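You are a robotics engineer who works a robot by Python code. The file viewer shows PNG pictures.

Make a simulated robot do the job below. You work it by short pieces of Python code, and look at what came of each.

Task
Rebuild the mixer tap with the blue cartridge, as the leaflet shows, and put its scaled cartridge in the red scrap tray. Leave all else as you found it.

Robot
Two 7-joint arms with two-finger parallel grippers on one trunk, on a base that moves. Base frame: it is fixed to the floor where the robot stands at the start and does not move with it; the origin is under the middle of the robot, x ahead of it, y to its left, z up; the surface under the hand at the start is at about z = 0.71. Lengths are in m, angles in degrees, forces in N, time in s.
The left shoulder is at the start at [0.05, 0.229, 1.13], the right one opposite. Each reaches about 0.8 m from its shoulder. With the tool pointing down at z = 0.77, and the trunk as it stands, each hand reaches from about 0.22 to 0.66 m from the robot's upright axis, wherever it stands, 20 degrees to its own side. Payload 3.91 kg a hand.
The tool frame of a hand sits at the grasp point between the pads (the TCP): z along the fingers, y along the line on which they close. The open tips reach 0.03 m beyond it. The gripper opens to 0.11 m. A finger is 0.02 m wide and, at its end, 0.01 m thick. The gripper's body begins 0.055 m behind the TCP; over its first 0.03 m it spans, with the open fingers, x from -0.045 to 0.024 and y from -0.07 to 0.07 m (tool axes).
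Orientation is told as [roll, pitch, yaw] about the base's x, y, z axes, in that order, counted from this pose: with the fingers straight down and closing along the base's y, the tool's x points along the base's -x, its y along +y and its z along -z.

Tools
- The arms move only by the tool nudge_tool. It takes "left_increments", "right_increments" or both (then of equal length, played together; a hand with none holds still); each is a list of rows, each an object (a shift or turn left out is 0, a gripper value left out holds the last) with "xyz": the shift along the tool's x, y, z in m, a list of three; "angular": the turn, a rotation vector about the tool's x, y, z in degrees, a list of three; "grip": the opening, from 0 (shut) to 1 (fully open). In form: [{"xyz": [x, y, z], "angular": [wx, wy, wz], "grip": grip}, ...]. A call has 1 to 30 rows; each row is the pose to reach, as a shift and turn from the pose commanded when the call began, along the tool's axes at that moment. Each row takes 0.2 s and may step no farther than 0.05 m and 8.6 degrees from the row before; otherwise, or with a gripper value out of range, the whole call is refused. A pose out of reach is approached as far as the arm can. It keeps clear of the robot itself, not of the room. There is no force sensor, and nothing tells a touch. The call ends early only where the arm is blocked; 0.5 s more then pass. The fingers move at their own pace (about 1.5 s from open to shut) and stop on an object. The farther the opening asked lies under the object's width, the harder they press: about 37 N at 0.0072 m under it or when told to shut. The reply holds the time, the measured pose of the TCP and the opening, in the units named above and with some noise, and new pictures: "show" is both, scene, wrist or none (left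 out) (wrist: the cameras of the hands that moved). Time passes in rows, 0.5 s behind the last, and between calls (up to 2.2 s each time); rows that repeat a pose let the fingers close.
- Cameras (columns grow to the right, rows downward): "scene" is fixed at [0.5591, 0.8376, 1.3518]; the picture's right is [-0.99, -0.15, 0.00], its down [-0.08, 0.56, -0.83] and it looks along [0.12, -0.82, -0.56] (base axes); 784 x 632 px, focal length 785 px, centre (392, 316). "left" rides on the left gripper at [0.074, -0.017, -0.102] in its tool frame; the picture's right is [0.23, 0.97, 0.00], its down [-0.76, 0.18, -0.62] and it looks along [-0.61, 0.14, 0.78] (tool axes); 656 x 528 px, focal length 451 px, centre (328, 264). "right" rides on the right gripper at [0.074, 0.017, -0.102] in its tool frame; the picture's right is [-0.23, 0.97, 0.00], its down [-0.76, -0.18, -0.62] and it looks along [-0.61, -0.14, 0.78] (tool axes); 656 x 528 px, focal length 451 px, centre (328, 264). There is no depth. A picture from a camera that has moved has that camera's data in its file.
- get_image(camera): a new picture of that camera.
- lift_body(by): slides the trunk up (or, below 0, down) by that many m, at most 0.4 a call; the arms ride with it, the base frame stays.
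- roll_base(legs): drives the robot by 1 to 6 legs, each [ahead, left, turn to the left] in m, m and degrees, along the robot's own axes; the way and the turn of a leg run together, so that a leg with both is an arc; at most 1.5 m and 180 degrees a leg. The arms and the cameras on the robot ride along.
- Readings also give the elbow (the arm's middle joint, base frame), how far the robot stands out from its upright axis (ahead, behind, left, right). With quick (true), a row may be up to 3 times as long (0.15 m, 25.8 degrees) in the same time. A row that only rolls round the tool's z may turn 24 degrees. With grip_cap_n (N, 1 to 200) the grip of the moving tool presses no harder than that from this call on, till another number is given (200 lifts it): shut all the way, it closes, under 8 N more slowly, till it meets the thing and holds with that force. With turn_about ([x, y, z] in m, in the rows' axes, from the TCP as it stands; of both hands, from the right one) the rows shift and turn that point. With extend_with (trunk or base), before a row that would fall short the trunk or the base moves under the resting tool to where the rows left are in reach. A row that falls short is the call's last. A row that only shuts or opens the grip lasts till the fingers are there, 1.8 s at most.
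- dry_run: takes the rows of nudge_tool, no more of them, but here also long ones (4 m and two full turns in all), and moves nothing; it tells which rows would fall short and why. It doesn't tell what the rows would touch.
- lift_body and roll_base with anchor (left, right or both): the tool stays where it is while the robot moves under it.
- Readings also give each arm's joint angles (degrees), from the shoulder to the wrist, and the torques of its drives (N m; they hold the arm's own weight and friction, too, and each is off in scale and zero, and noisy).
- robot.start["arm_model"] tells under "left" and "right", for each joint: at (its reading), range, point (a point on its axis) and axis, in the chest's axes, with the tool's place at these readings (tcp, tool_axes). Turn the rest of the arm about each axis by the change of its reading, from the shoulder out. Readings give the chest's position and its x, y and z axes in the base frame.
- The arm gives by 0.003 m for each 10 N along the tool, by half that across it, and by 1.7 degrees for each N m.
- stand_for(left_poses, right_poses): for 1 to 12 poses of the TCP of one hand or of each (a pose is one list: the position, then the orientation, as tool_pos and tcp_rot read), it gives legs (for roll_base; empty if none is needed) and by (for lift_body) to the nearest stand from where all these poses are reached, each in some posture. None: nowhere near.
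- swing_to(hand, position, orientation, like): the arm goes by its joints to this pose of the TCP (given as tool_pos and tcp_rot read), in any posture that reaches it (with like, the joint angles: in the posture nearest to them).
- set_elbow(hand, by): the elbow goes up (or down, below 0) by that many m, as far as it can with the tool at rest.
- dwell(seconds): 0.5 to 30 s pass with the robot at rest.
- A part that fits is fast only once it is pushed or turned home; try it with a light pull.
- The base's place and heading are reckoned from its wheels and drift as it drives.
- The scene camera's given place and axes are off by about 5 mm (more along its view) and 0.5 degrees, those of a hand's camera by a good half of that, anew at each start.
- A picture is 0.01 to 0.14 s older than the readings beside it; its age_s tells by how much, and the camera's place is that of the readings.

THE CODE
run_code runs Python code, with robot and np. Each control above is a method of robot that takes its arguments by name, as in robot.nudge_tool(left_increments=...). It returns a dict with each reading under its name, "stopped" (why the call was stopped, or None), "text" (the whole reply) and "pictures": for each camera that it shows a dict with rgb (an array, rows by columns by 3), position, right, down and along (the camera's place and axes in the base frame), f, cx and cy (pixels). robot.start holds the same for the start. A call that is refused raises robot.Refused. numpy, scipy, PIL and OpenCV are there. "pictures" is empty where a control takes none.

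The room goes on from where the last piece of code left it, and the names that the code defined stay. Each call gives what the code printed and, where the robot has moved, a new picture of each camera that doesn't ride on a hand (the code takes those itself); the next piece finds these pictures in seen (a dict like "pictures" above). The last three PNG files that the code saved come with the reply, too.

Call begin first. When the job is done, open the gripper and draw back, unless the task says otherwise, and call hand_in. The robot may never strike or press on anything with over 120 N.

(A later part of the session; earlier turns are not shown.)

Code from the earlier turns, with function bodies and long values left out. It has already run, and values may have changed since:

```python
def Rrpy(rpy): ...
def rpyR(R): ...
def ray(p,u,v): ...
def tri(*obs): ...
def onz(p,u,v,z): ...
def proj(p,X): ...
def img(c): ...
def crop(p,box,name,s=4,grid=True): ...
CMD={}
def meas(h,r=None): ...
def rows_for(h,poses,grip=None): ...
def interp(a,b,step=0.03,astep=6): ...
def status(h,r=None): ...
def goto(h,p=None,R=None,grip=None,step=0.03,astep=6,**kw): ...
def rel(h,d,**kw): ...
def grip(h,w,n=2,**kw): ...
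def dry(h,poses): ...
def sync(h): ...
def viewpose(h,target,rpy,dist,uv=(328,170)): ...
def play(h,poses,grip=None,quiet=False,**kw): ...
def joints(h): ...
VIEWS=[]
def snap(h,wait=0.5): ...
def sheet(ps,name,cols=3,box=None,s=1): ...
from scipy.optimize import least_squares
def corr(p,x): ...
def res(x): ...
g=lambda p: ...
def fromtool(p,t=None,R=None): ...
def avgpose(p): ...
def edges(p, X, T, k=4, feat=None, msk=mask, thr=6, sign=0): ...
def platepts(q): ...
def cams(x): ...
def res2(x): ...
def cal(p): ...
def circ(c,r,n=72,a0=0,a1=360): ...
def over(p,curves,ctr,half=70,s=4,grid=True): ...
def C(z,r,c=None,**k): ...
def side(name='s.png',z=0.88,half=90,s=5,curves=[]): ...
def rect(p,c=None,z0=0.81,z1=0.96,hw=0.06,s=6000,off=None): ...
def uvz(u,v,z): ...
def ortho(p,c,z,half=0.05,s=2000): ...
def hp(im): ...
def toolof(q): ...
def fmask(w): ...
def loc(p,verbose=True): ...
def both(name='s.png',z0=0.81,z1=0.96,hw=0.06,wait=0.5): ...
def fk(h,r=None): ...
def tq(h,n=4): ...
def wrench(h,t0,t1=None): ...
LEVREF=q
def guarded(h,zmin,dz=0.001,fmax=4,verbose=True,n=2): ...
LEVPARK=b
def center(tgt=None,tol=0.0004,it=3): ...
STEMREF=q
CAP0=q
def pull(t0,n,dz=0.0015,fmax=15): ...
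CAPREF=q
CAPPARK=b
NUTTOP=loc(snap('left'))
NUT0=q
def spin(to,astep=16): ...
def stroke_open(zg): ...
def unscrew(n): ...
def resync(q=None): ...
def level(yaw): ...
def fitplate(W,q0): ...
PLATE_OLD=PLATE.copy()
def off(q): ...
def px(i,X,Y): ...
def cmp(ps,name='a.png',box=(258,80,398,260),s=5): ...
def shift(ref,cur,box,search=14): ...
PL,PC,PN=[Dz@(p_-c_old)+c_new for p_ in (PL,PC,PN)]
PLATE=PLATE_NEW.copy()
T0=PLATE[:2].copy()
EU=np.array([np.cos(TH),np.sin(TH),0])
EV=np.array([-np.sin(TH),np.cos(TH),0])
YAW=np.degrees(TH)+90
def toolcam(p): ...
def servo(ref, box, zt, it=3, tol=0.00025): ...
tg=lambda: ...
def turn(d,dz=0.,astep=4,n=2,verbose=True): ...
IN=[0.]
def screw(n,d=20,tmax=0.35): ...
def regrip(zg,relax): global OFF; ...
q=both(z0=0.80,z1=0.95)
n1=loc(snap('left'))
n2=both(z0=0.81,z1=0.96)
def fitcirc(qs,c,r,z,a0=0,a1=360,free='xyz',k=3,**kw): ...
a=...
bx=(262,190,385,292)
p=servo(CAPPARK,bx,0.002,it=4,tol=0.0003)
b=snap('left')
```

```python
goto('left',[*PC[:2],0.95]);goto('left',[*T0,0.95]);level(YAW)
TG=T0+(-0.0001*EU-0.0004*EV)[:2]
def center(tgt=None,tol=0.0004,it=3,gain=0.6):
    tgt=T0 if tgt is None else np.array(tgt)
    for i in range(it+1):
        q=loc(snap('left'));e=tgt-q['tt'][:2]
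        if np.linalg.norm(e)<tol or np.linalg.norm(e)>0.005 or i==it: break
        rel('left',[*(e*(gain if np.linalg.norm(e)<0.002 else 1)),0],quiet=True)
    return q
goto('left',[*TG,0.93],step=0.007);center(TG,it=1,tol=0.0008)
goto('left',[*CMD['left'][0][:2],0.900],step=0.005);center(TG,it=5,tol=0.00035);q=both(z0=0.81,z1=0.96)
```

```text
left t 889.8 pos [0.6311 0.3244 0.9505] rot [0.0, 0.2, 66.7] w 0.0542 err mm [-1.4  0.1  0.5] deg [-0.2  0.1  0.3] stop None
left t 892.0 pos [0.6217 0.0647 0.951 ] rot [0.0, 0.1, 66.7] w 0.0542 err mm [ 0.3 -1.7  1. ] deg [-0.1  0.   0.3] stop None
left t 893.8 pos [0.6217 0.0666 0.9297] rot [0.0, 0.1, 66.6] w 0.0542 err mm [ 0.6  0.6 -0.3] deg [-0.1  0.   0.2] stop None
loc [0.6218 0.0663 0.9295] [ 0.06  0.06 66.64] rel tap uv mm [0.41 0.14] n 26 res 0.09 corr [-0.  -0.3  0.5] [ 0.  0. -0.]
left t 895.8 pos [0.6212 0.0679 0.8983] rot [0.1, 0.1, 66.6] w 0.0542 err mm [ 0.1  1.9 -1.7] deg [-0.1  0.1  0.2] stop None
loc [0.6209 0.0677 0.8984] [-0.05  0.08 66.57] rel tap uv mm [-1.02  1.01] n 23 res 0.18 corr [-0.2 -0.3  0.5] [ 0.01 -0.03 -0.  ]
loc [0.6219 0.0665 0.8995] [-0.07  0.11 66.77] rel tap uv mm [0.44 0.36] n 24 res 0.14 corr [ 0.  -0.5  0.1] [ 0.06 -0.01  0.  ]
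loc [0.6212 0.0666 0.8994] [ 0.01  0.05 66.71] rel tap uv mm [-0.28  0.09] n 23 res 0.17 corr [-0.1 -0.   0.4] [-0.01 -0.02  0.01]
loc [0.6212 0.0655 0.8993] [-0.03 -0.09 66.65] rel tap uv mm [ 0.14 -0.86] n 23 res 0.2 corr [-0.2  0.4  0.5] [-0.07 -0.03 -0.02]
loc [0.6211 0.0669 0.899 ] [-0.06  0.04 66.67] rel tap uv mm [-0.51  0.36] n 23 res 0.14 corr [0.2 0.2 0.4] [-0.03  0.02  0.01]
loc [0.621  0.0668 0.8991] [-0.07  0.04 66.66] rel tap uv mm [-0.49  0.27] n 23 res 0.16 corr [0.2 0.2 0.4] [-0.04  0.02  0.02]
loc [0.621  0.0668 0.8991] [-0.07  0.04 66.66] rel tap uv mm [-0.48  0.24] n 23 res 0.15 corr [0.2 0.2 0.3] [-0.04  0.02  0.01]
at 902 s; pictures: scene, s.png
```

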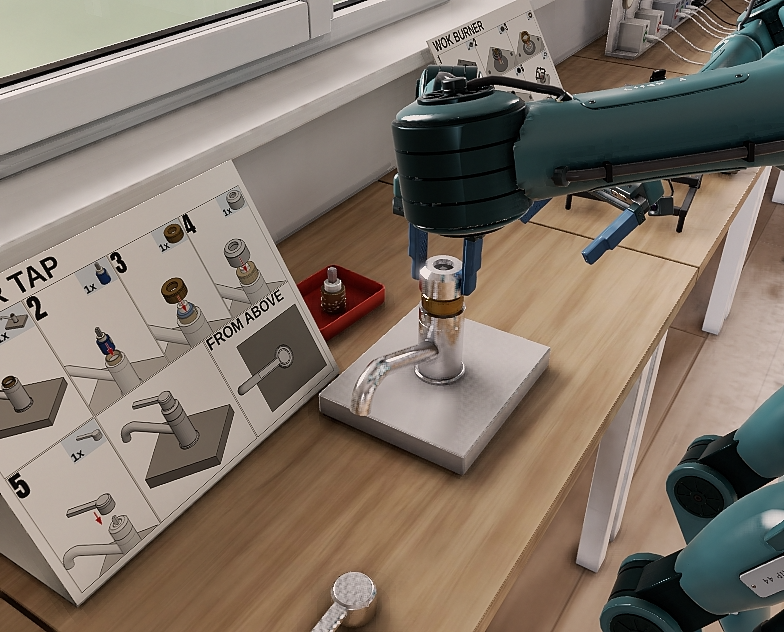

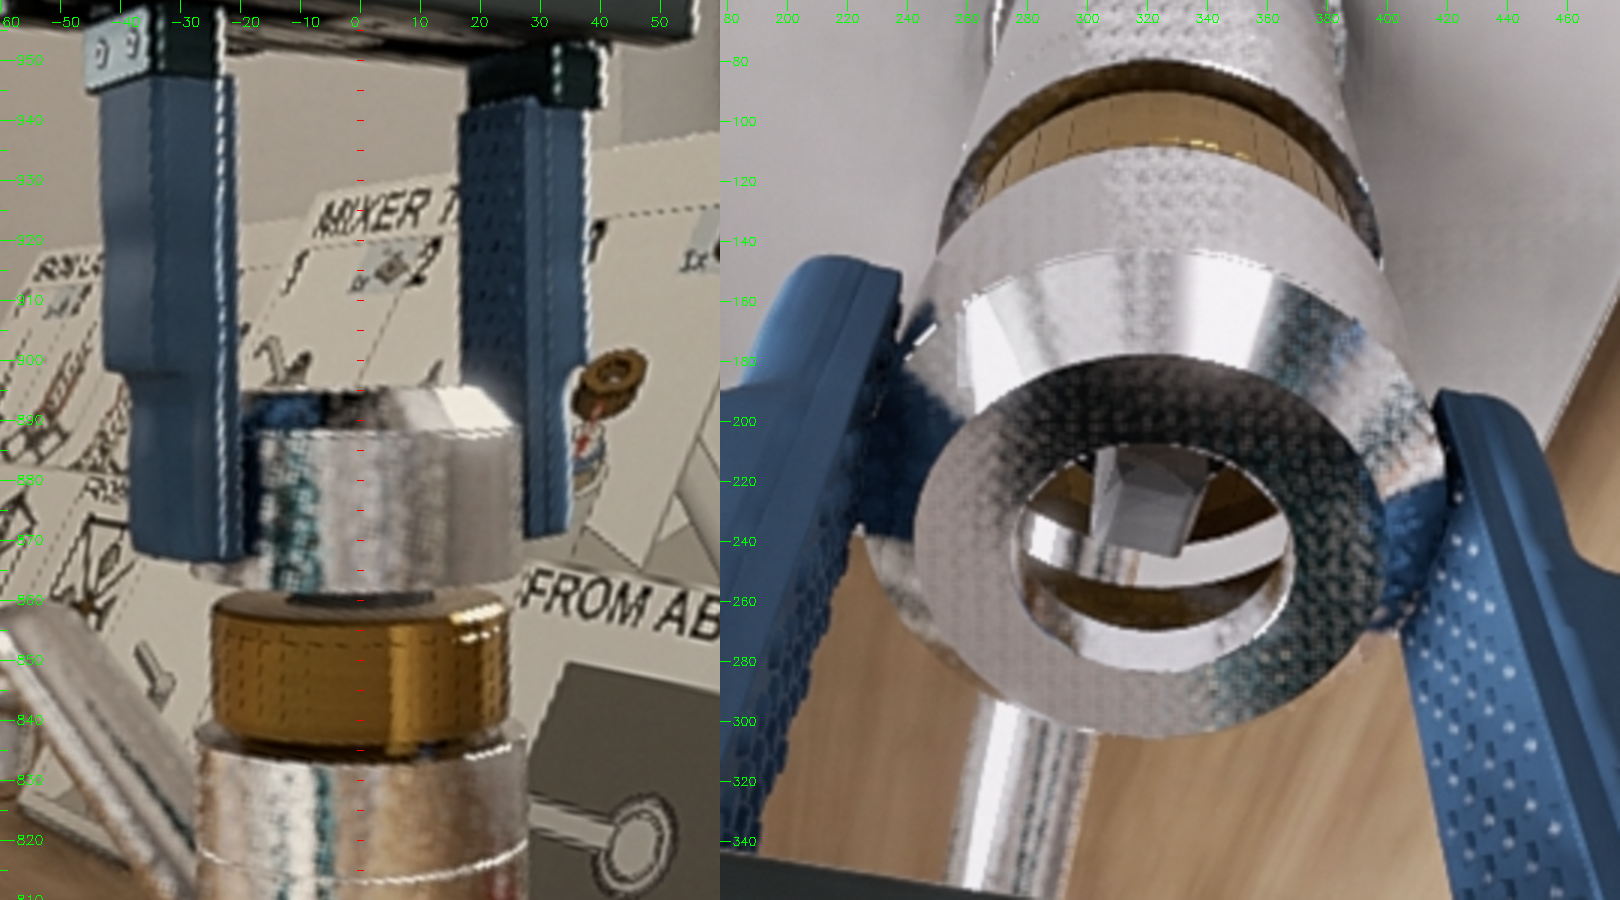

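```python
rel('left',0.0002*EU-0.0003*EV,quiet=True)
hit=guarded('left',0.8755,dz=0.0015,fmax=5,n=1);print(hit)
q=both(z0=0.80,z1=0.95)
```

```text
cmd z 0.8985 meas [0.6209 0.0647 0.8975] F [-0.1 -0.4 -0.3] [ 0.07 -0.   -0.01]
cmd z 0.8970 meas [0.621  0.0643 0.8966] F [ 0.3 -1.8 -0.8] [0.36 0.05 0.  ]
cmd z 0.8955 meas [0.6219 0.0638 0.8956] F [ 0.1 -1.  -0. ] [0.22 0.01 0.  ]
cmd z 0.8940 meas [0.6217 0.0655 0.8944] F [ 0.3 -1.3 -1.7] [ 0.14 -0.07  0.  ]
cmd z 0.8925 meas [0.6222 0.064  0.8922] F [ 1.4 -2.3 -4.5] [ 0.19 -0.01  0.  ]
cmd z 0.8910 meas [0.6222 0.0641 0.8921] F [ 1.8 -0.3 -4.6] [-0.19 -0.16 -0.03]
cmd z 0.8895 meas [0.6214 0.0658 0.8882] F [-0.1  0.2  0.9] [-0.15 -0.04 -0.01]
cmd z 0.8880 meas [0.6218 0.0645 0.8887] F [ 0.3 -1.2 -1.1] [0.2  0.04 0.  ]
cmd z 0.8865 meas [0.6216 0.066  0.8867] F [-0.6 -0.3 -0.3] [ 0.07 -0.13 -0.01]
cmd z 0.8850 meas [0.6206 0.0657 0.8845] F [-0.6 -0.4  0. ] [ 0.09 -0.1   0.  ]
cmd z 0.8835 meas [0.6207 0.0658 0.8831] F [-0.3 -1.1 -0.3] [ 0.23 -0.06  0.04]
cmd z 0.8820 meas [0.6208 0.0668 0.8816] F [ 0.9 -3.  -0.4] [ 0.17 -0.11  0.03]
cmd z 0.8805 meas [0.621  0.0659 0.8803] F [ 1.  -3.8 -1.6] [ 0.11 -0.11  0.01]
cmd z 0.8790 meas [0.6194 0.0659 0.8789] F [-0.1 -0.  -0.8] [-0.17 -0.14 -0.01]
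cmd z 0.8775 meas [0.62   0.0662 0.8759] F [ 1.2 -2.5 -0.5] [ 0.07 -0.14  0.02]
cmd z 0.8760 meas [0.6204 0.0653 0.8749] F [-0.7  1.6 -0.2] [-0.45 -0.22  0.  ]
False
loc [0.621  0.065  0.8751] [-0.04  0.07 66.65] rel tap uv mm [ 0.17 -1.45] n 26 res 0.18 corr [-0.4 -0.3  0.2] [ 0.03 -0.03 -0.01]
at 920 s; pictures: scene, s.png
```

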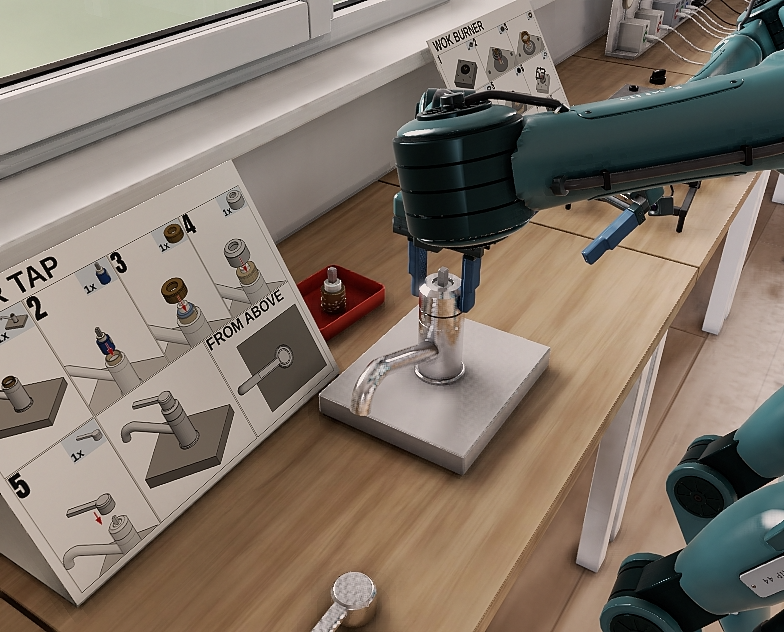

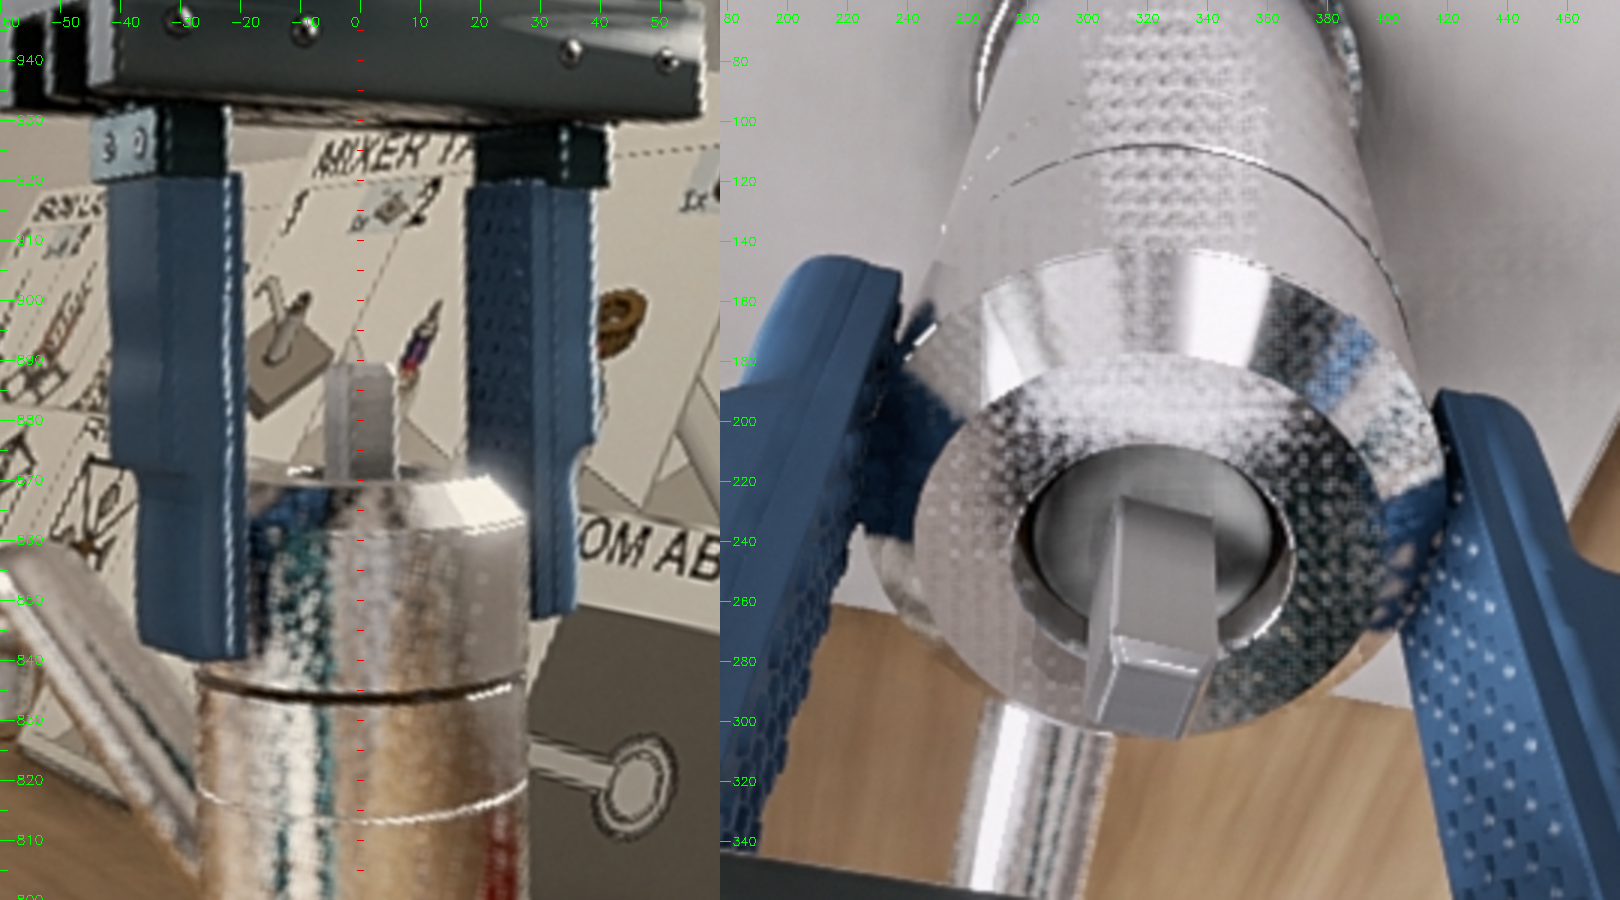

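```python
rel('left',0.0008*EV,quiet=True);tfree=tq('left')
hit=guarded('left',0.865,dz=0.001,fmax=14,n=1);print(hit)
q=both(z0=0.80,z1=0.95);cmp([CAP0,q],'a.png',box=(215,80,435,320),s=4)
```

```text
cmd z 0.8750 meas [0.6212 0.0653 0.8741] F [ 0.3 -0.2 -1.1] [ 0.07 -0.03 -0.01]
cmd z 0.8740 meas [0.6216 0.0658 0.8741] F [-2.4  0.  -0.4] [ 0.09 -0.01  0.02]
cmd z 0.8730 meas [0.6201 0.0662 0.8748] F [ 0.2  0.2 -2.6] [-0.03  0.01  0.  ]
cmd z 0.8720 meas [0.6201 0.0662 0.8748] F [ 0.3 -0.9 -4.8] [ 0.09  0.07 -0.01]
cmd z 0.8710 meas [0.6201 0.0662 0.8748] F [-0.4 -0.3 -6.6] [-0.14 -0.12 -0.01]
cmd z 0.8700 meas [0.6201 0.0662 0.8748] F [ 0.2 -1.2 -8.4] [-0.09 -0.08 -0.01]
cmd z 0.8690 meas [0.6201 0.0662 0.8748] F [  0.4  -1.8 -10.9] [-0.07 -0.07 -0.01]
cmd z 0.8680 meas [0.6201 0.0662 0.8748] F [  1.   -2.5 -12.5] [-0.03 -0.02 -0.01]
cmd z 0.8670 meas [0.6201 0.0662 0.8748] F [  1.1  -3.3 -15. ] [ 0.   -0.06 -0.01]
True
loc [0.6206 0.0658 0.8734] [-0.09  0.13 66.72] rel tap uv mm [-0.47 -0.83] n 23 res 0.14 corr [-0.5 -1.   0.6] [ 0.08 -0.06 -0.  ]
at 933 s; pictures: scene, s.png, a.png
```

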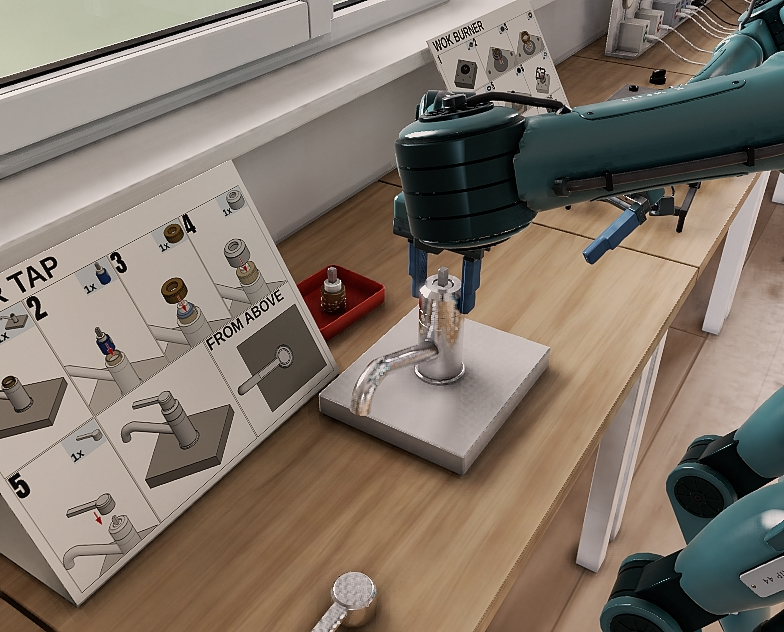

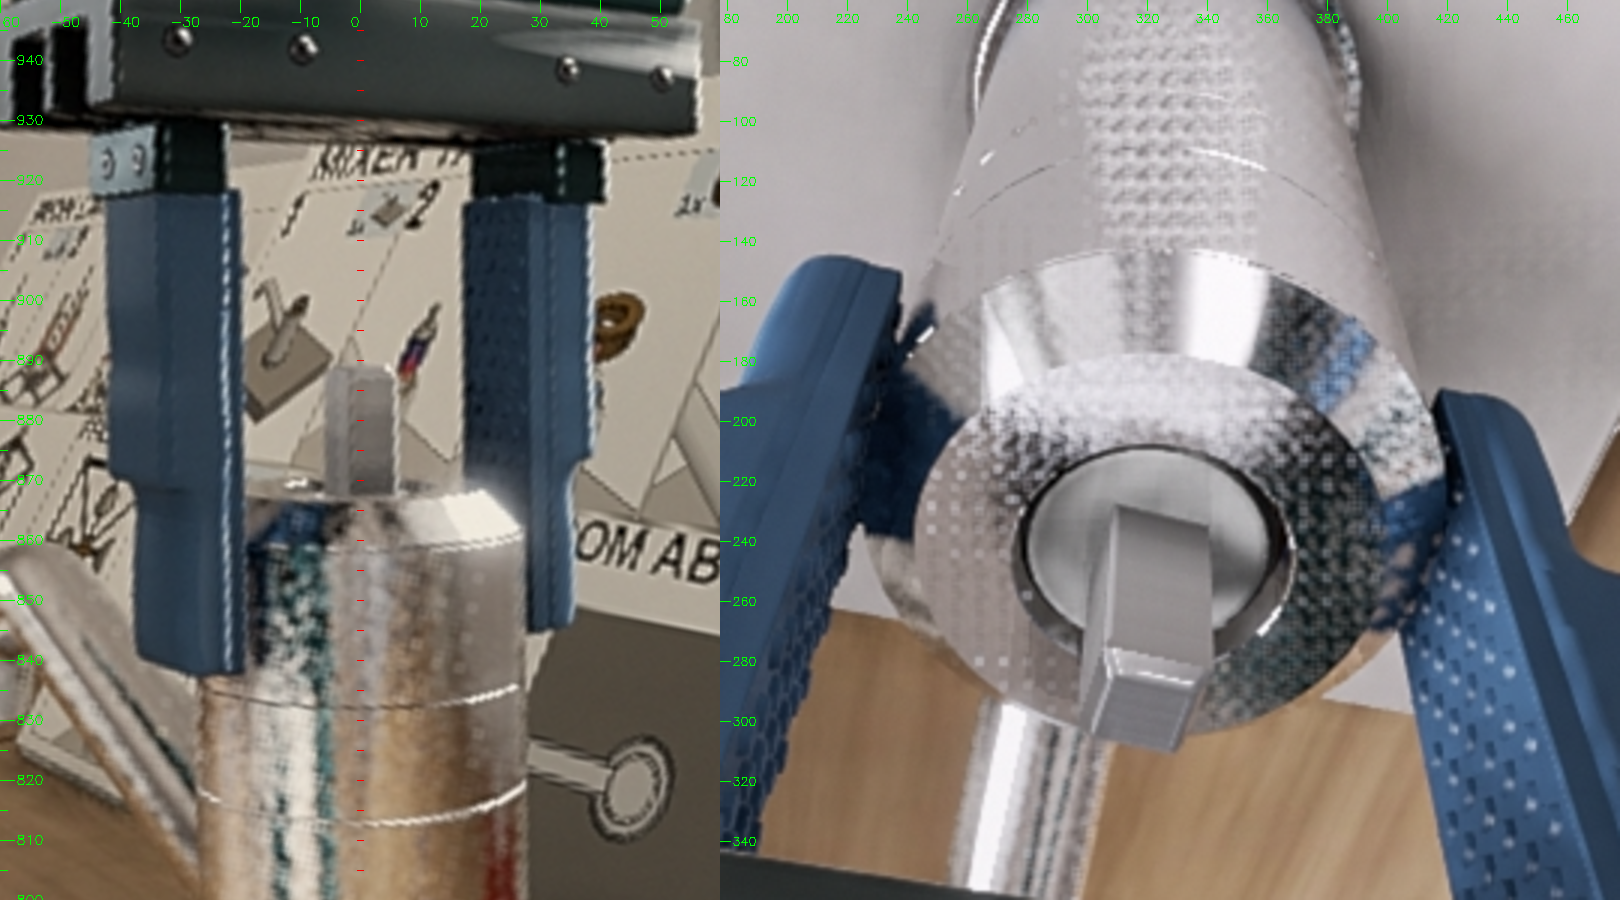

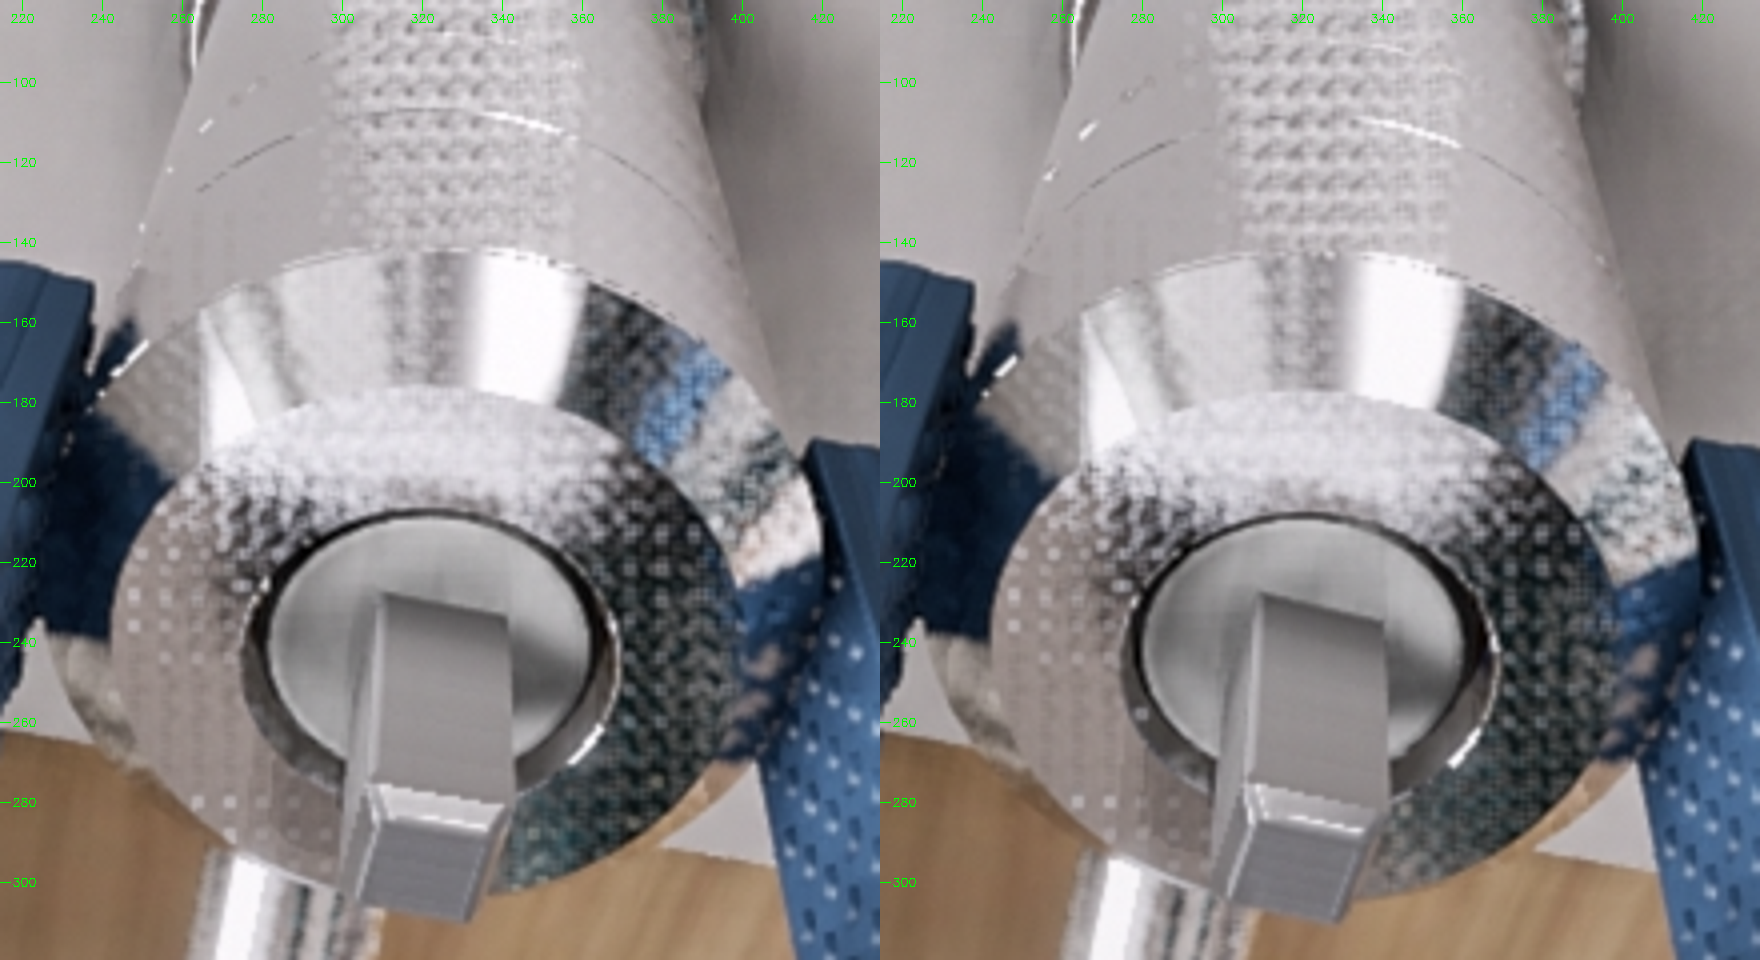

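```python
z0=q['tt'][2]
goto('left',[*CMD['left'][0][:2],0.8740],step=0.002,quiet=True)
for k in range(3):
    F=wrench('left',tfree,tq('left',3));qq=loc(snap('left'),verbose=False);print('cmd',round(CMD['left'][0][2],4),'F',np.round(F[:3],1),'rise mm',round((qq['tt'][2]-z0)*1000,2))
    if F[2]>1.8 or k==2: break
    rel('left',[0,0,0.0007],quiet=True)
goto('left',[*CMD['left'][0][:2],0.868],step=0.002,quiet=True);print(np.round(wrench('left',tfree,tq('left',2)),1))
goto('left',[*CMD['left'][0][:2],0.873],step=0.002,quiet=True)
for w in (0.056,0.062): grip('left',w,n=2,quiet=True)
grip('left',0.08);q=both(z0=0.80,z1=0.95);STEM2=q
cmp([STEMREF,q],'a.png',box=(270,195,375,320),s=8)
c=onz(q,0,0,0)
```

```text
cmd 0.874 F [ 0.1  0.1 -0.5] rise mm 0.04
cmd 0.8747 F [-0.5  1.1 -0.2] rise mm 0.04
cmd 0.8754 F [0.3 0.8 1.7] rise mm 0.07
[  1.4  -2.3 -12.4  -0.1  -0.1  -0. ]
left t 946.0 pos [0.6225 0.0652 0.8733] rot [0.0, 0.1, 66.4] w 0.0796 err mm [1.3 0.6 0.3] deg [-0.1  0.   0. ] stop None
loc [0.6219 0.0651 0.8727] [ 0.03  0.07 66.42] rel tap uv mm [ 0.99 -0.93] n 26 res 0.11 corr [0.1 0.2 0.3] [-0.03  0.    0.01]
at 947 s; pictures: scene, s.png, a.png
```

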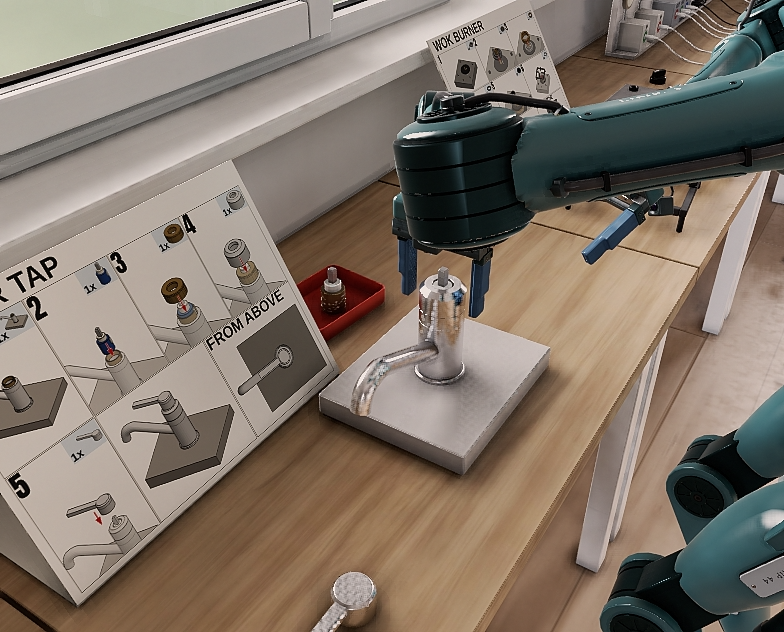

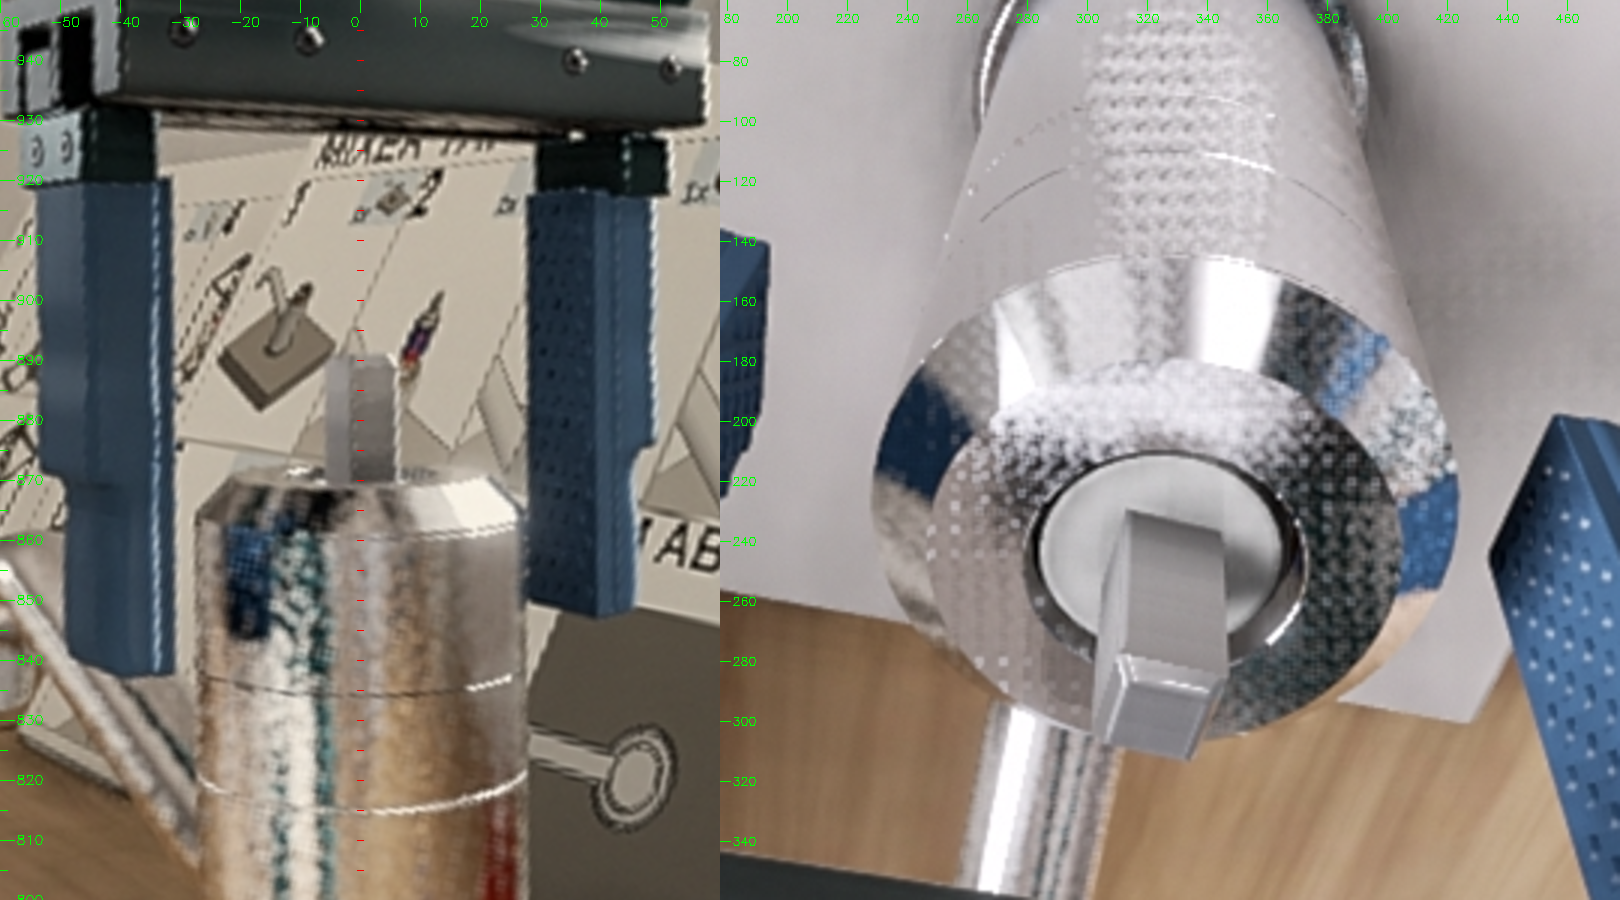

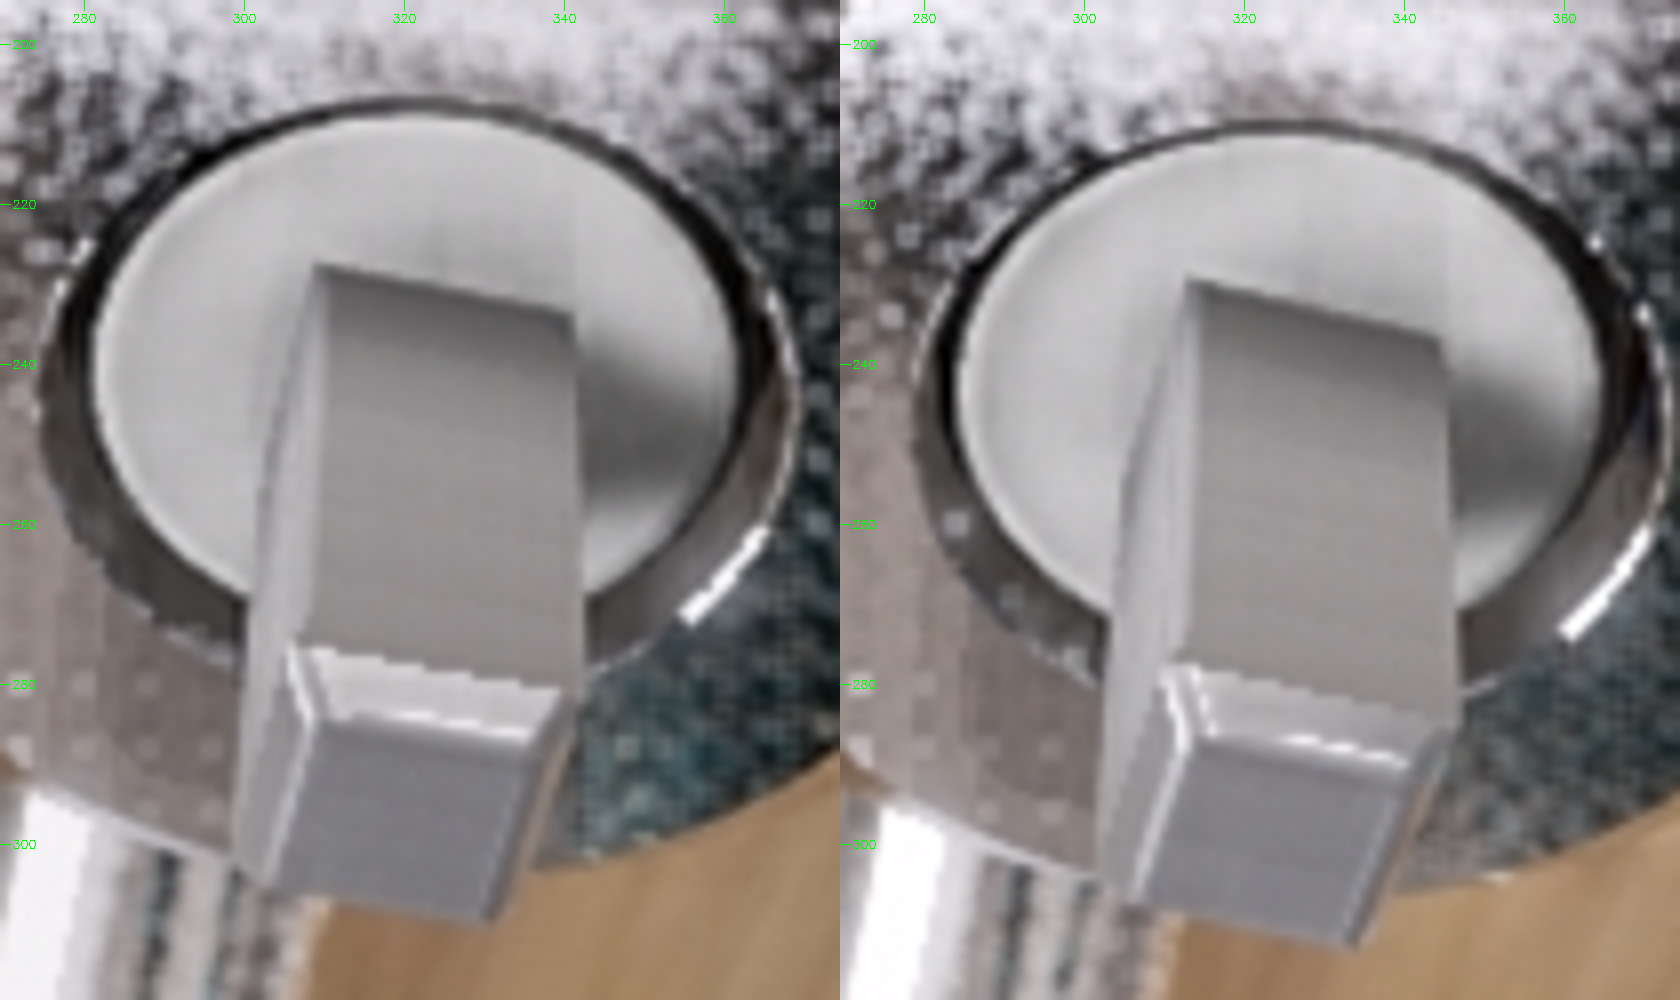

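```python
def pp(q,X,Y,z): return onz(q,270+(X%840)/8-.5,195+Y/8-.5,z)
for q_,T_,pts in ((STEMREF,PLATE_OLD,((316,263),(571,318),(402,822))),(STEM2,PLATE,((1188,277),(1443,340),(1274,846)))):
    a=pp(q_,*pts[0],0.870);b=pp(q_,*pts[1],0.870);c=pp(q_,*pts[2],0.892)
    print(np.degrees(np.arctan2(*(a-b)[1::-1])-T_[3]),np.round([(c[:2]-T_[:2])@EU[:2]*1000,(c[:2]-T_[:2])@EV[:2]*1000],2))
rel('left',[0,0,0.075],step=0.012);resync()
goto('left',[*PL[:2],0.95],[0,0,YAW],grip=0.07/0.11);goto('left',[*PL[:2],0.81]);goto('left',[*PL[:2],0.7452],step=0.012)
bx=(252,150,395,300)
print('park vs held',shift(LEVREF,LEVPARK,bx))
p=servo(LEVPARK,bx,0.003,it=5,tol=0.0003)
print('hub',shift(LEVPARK,p,(252,150,395,280)),'arm',shift(LEVPARK,p,(262,305,335,335)))
cmp([LEVREF,LEVPARK,p],box=(230,110,420,360),s=3)
```

```text
-1.437437917661539 [ 0.64 -0.37]
-3.3424625785792896 [ 0.77 -0.55]
left t 948.4 pos [0.6215 0.0666 0.9478] rot [0.0, 0.1, 66.4] w 0.0796 err mm [ 0.3  2.  -0.2] deg [-0.1  0.   0. ] stop None
resync mm [ 0.7  1.4 -0.4]
left t 951.7 pos [0.6638 0.3968 0.9501] rot [0.0, 0.2, 66.4] w 0.0698 err mm [-0.8 -0.8  0.1] deg [-0.2  0.1  0. ] stop None
left t 953.2 pos [0.6654 0.398  0.8085] rot [0.1, 0.1, 66.4] w 0.0698 err mm [ 0.8  0.4 -1.5] deg [-0.1  0.1  0. ] stop None
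left t 954.8 pos [0.6642 0.3976 0.747 ] rot [0.1, 0.1, 66.4] w 0.0698 err mm [-0.4 -0.   1.8] deg [-0.1  0.1  0. ] stop None
park vs held (array([0.75, 0.75]), 0.47)
px [-3.  1.] 0.79 tool mm [-0.49 -0.7   0.  ]
px [2.25 3.25] 0.75 tool mm [-0.87  0.82  0.  ]
px [-2.75  0.75] 0.79 tool mm [-0.4  -0.66  0.  ]
px [ 0.5  -0.25] 0.86 tool mm [0.11 0.11 0.  ]
hub (array([0.5, 0. ]), 0.86) arm (array([ 0.25, -0.25]), 0.95)
at 958 s; pictures: scene, a.png
```

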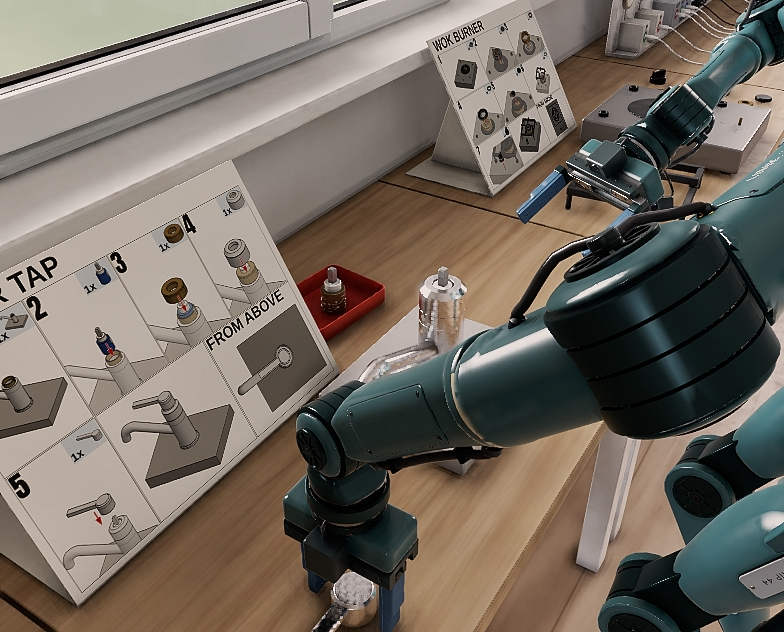

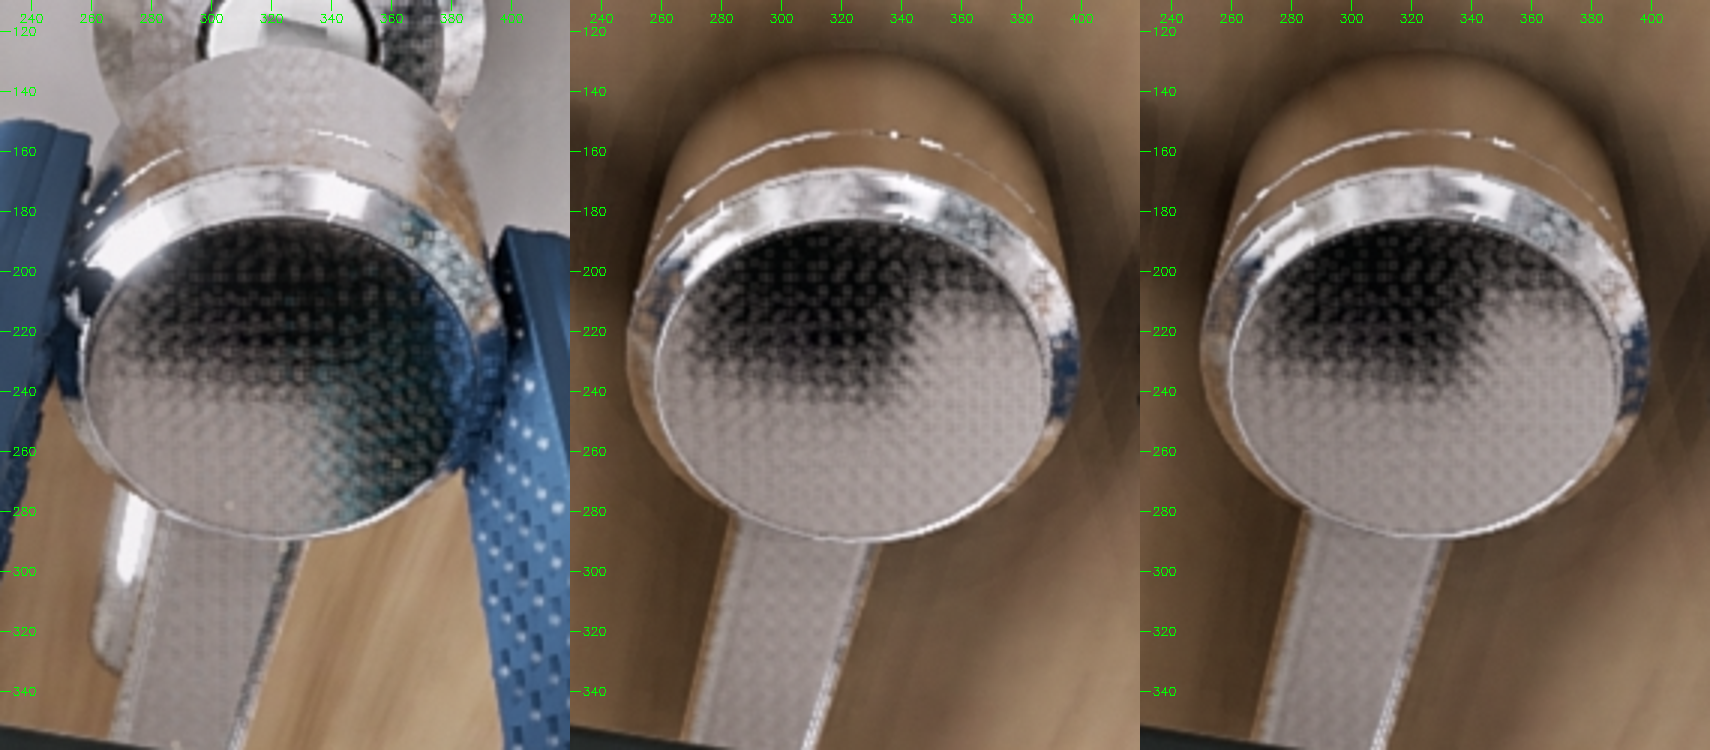

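```python
grip('left',0.048,n=2,quiet=True);grip('left',0.0,n=3)
rel('left',[0,0,0.02],step=0.006);goto('left',[*PL[:2],0.955])
goto('left',[*T0,0.955]);level(YAW-1.7);b=loc(snap('left'))
print('hub',shift(LEVREF,b,(252,150,395,280)),'arm',shift(LEVREF,b,(285,305,335,335)))
cmp([LEVREF,b],box=(230,70,420,360),s=4)
TG=T0+(0.0000*EU-0.0001*EV)[:2]
goto('left',[*TG,0.929],step=0.005);center(TG,it=4,tol=0.0004);q=both(z0=0.82,z1=0.97)
```

```text
left t 960.1 pos [0.6652 0.3972 0.7455] rot [0.0, 0.1, 66.4] w 0.0416 err mm [-0.6 -1.8  0.3] deg [-0.1  0.   0. ] stop None
left t 961.3 pos [0.6649 0.3988 0.7652] rot [0.0, 0.1, 66.4] w 0.0416 err mm [-0.9 -0.2  0. ] deg [-0.1  0.   0. ] stop None
left t 963.2 pos [0.6655 0.3986 0.9555] rot [0.1, 0.1, 66.4] w 0.0416 err mm [0.9 1.  0.5] deg [-0.1  0.1  0. ] stop None
left t 966.1 pos [0.6204 0.0655 0.9559] rot [0.1, 0.0, 66.5] w 0.0416 err mm [-1.  -0.9  0.9] deg [0.  0.1 0.1] stop None
loc [0.6213 0.0664 0.9556] [ 0.05  0.04 64.94] rel tap uv mm [-0.07  0.05] n 25 res 0.24 corr [-0.1 -0.   0.8] [-0.03 -0.   -0.01]
hub (array([-0.25,  1.  ]), 0.78) arm (array([0.25, 0.25]), 0.82)
left t 968.9 pos [0.6211 0.0656 0.9269] rot [0.1, 0.1, 65.0] w 0.0416 err mm [-0.2 -0.7 -2.1] deg [-0.   0.1  0.3] stop None
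loc [0.6214 0.0658 0.9273] [ 0.04  0.13 64.93] rel tap uv mm [ 0.25 -0.56] n 22 res 0.11 corr [-0.2 -0.2  0. ] [ 0.04 -0.03  0.01]
loc [0.6215 0.0658 0.9273] [ 0.03  0.12 64.95] rel tap uv mm [ 0.32 -0.43] n 23 res 0.13 corr [-0.3 -0.3  0.1] [ 0.04 -0.03 -0.01]
loc [0.6212 0.0667 0.9271] [ 0.02  0.2  64.96] rel tap uv mm [-0.29  0.21] n 23 res 0.12 corr [-0.4 -0.4  0.1] [ 0.04 -0.05 -0.01]
loc [0.6212 0.0666 0.927 ] [ 0.01  0.19 64.96] rel tap uv mm [-0.25  0.12] n 23 res 0.12 corr [-0.5 -0.4  0.1] [ 0.04 -0.05 -0.02]
loc [0.6212 0.0666 0.927 ] [ 0.01  0.2  64.96] rel tap uv mm [-0.24  0.11] n 23 res 0.11 corr [-0.4 -0.4  0.1] [ 0.04 -0.05 -0.02]
at 972 s; pictures: scene, a.png, s.png
```

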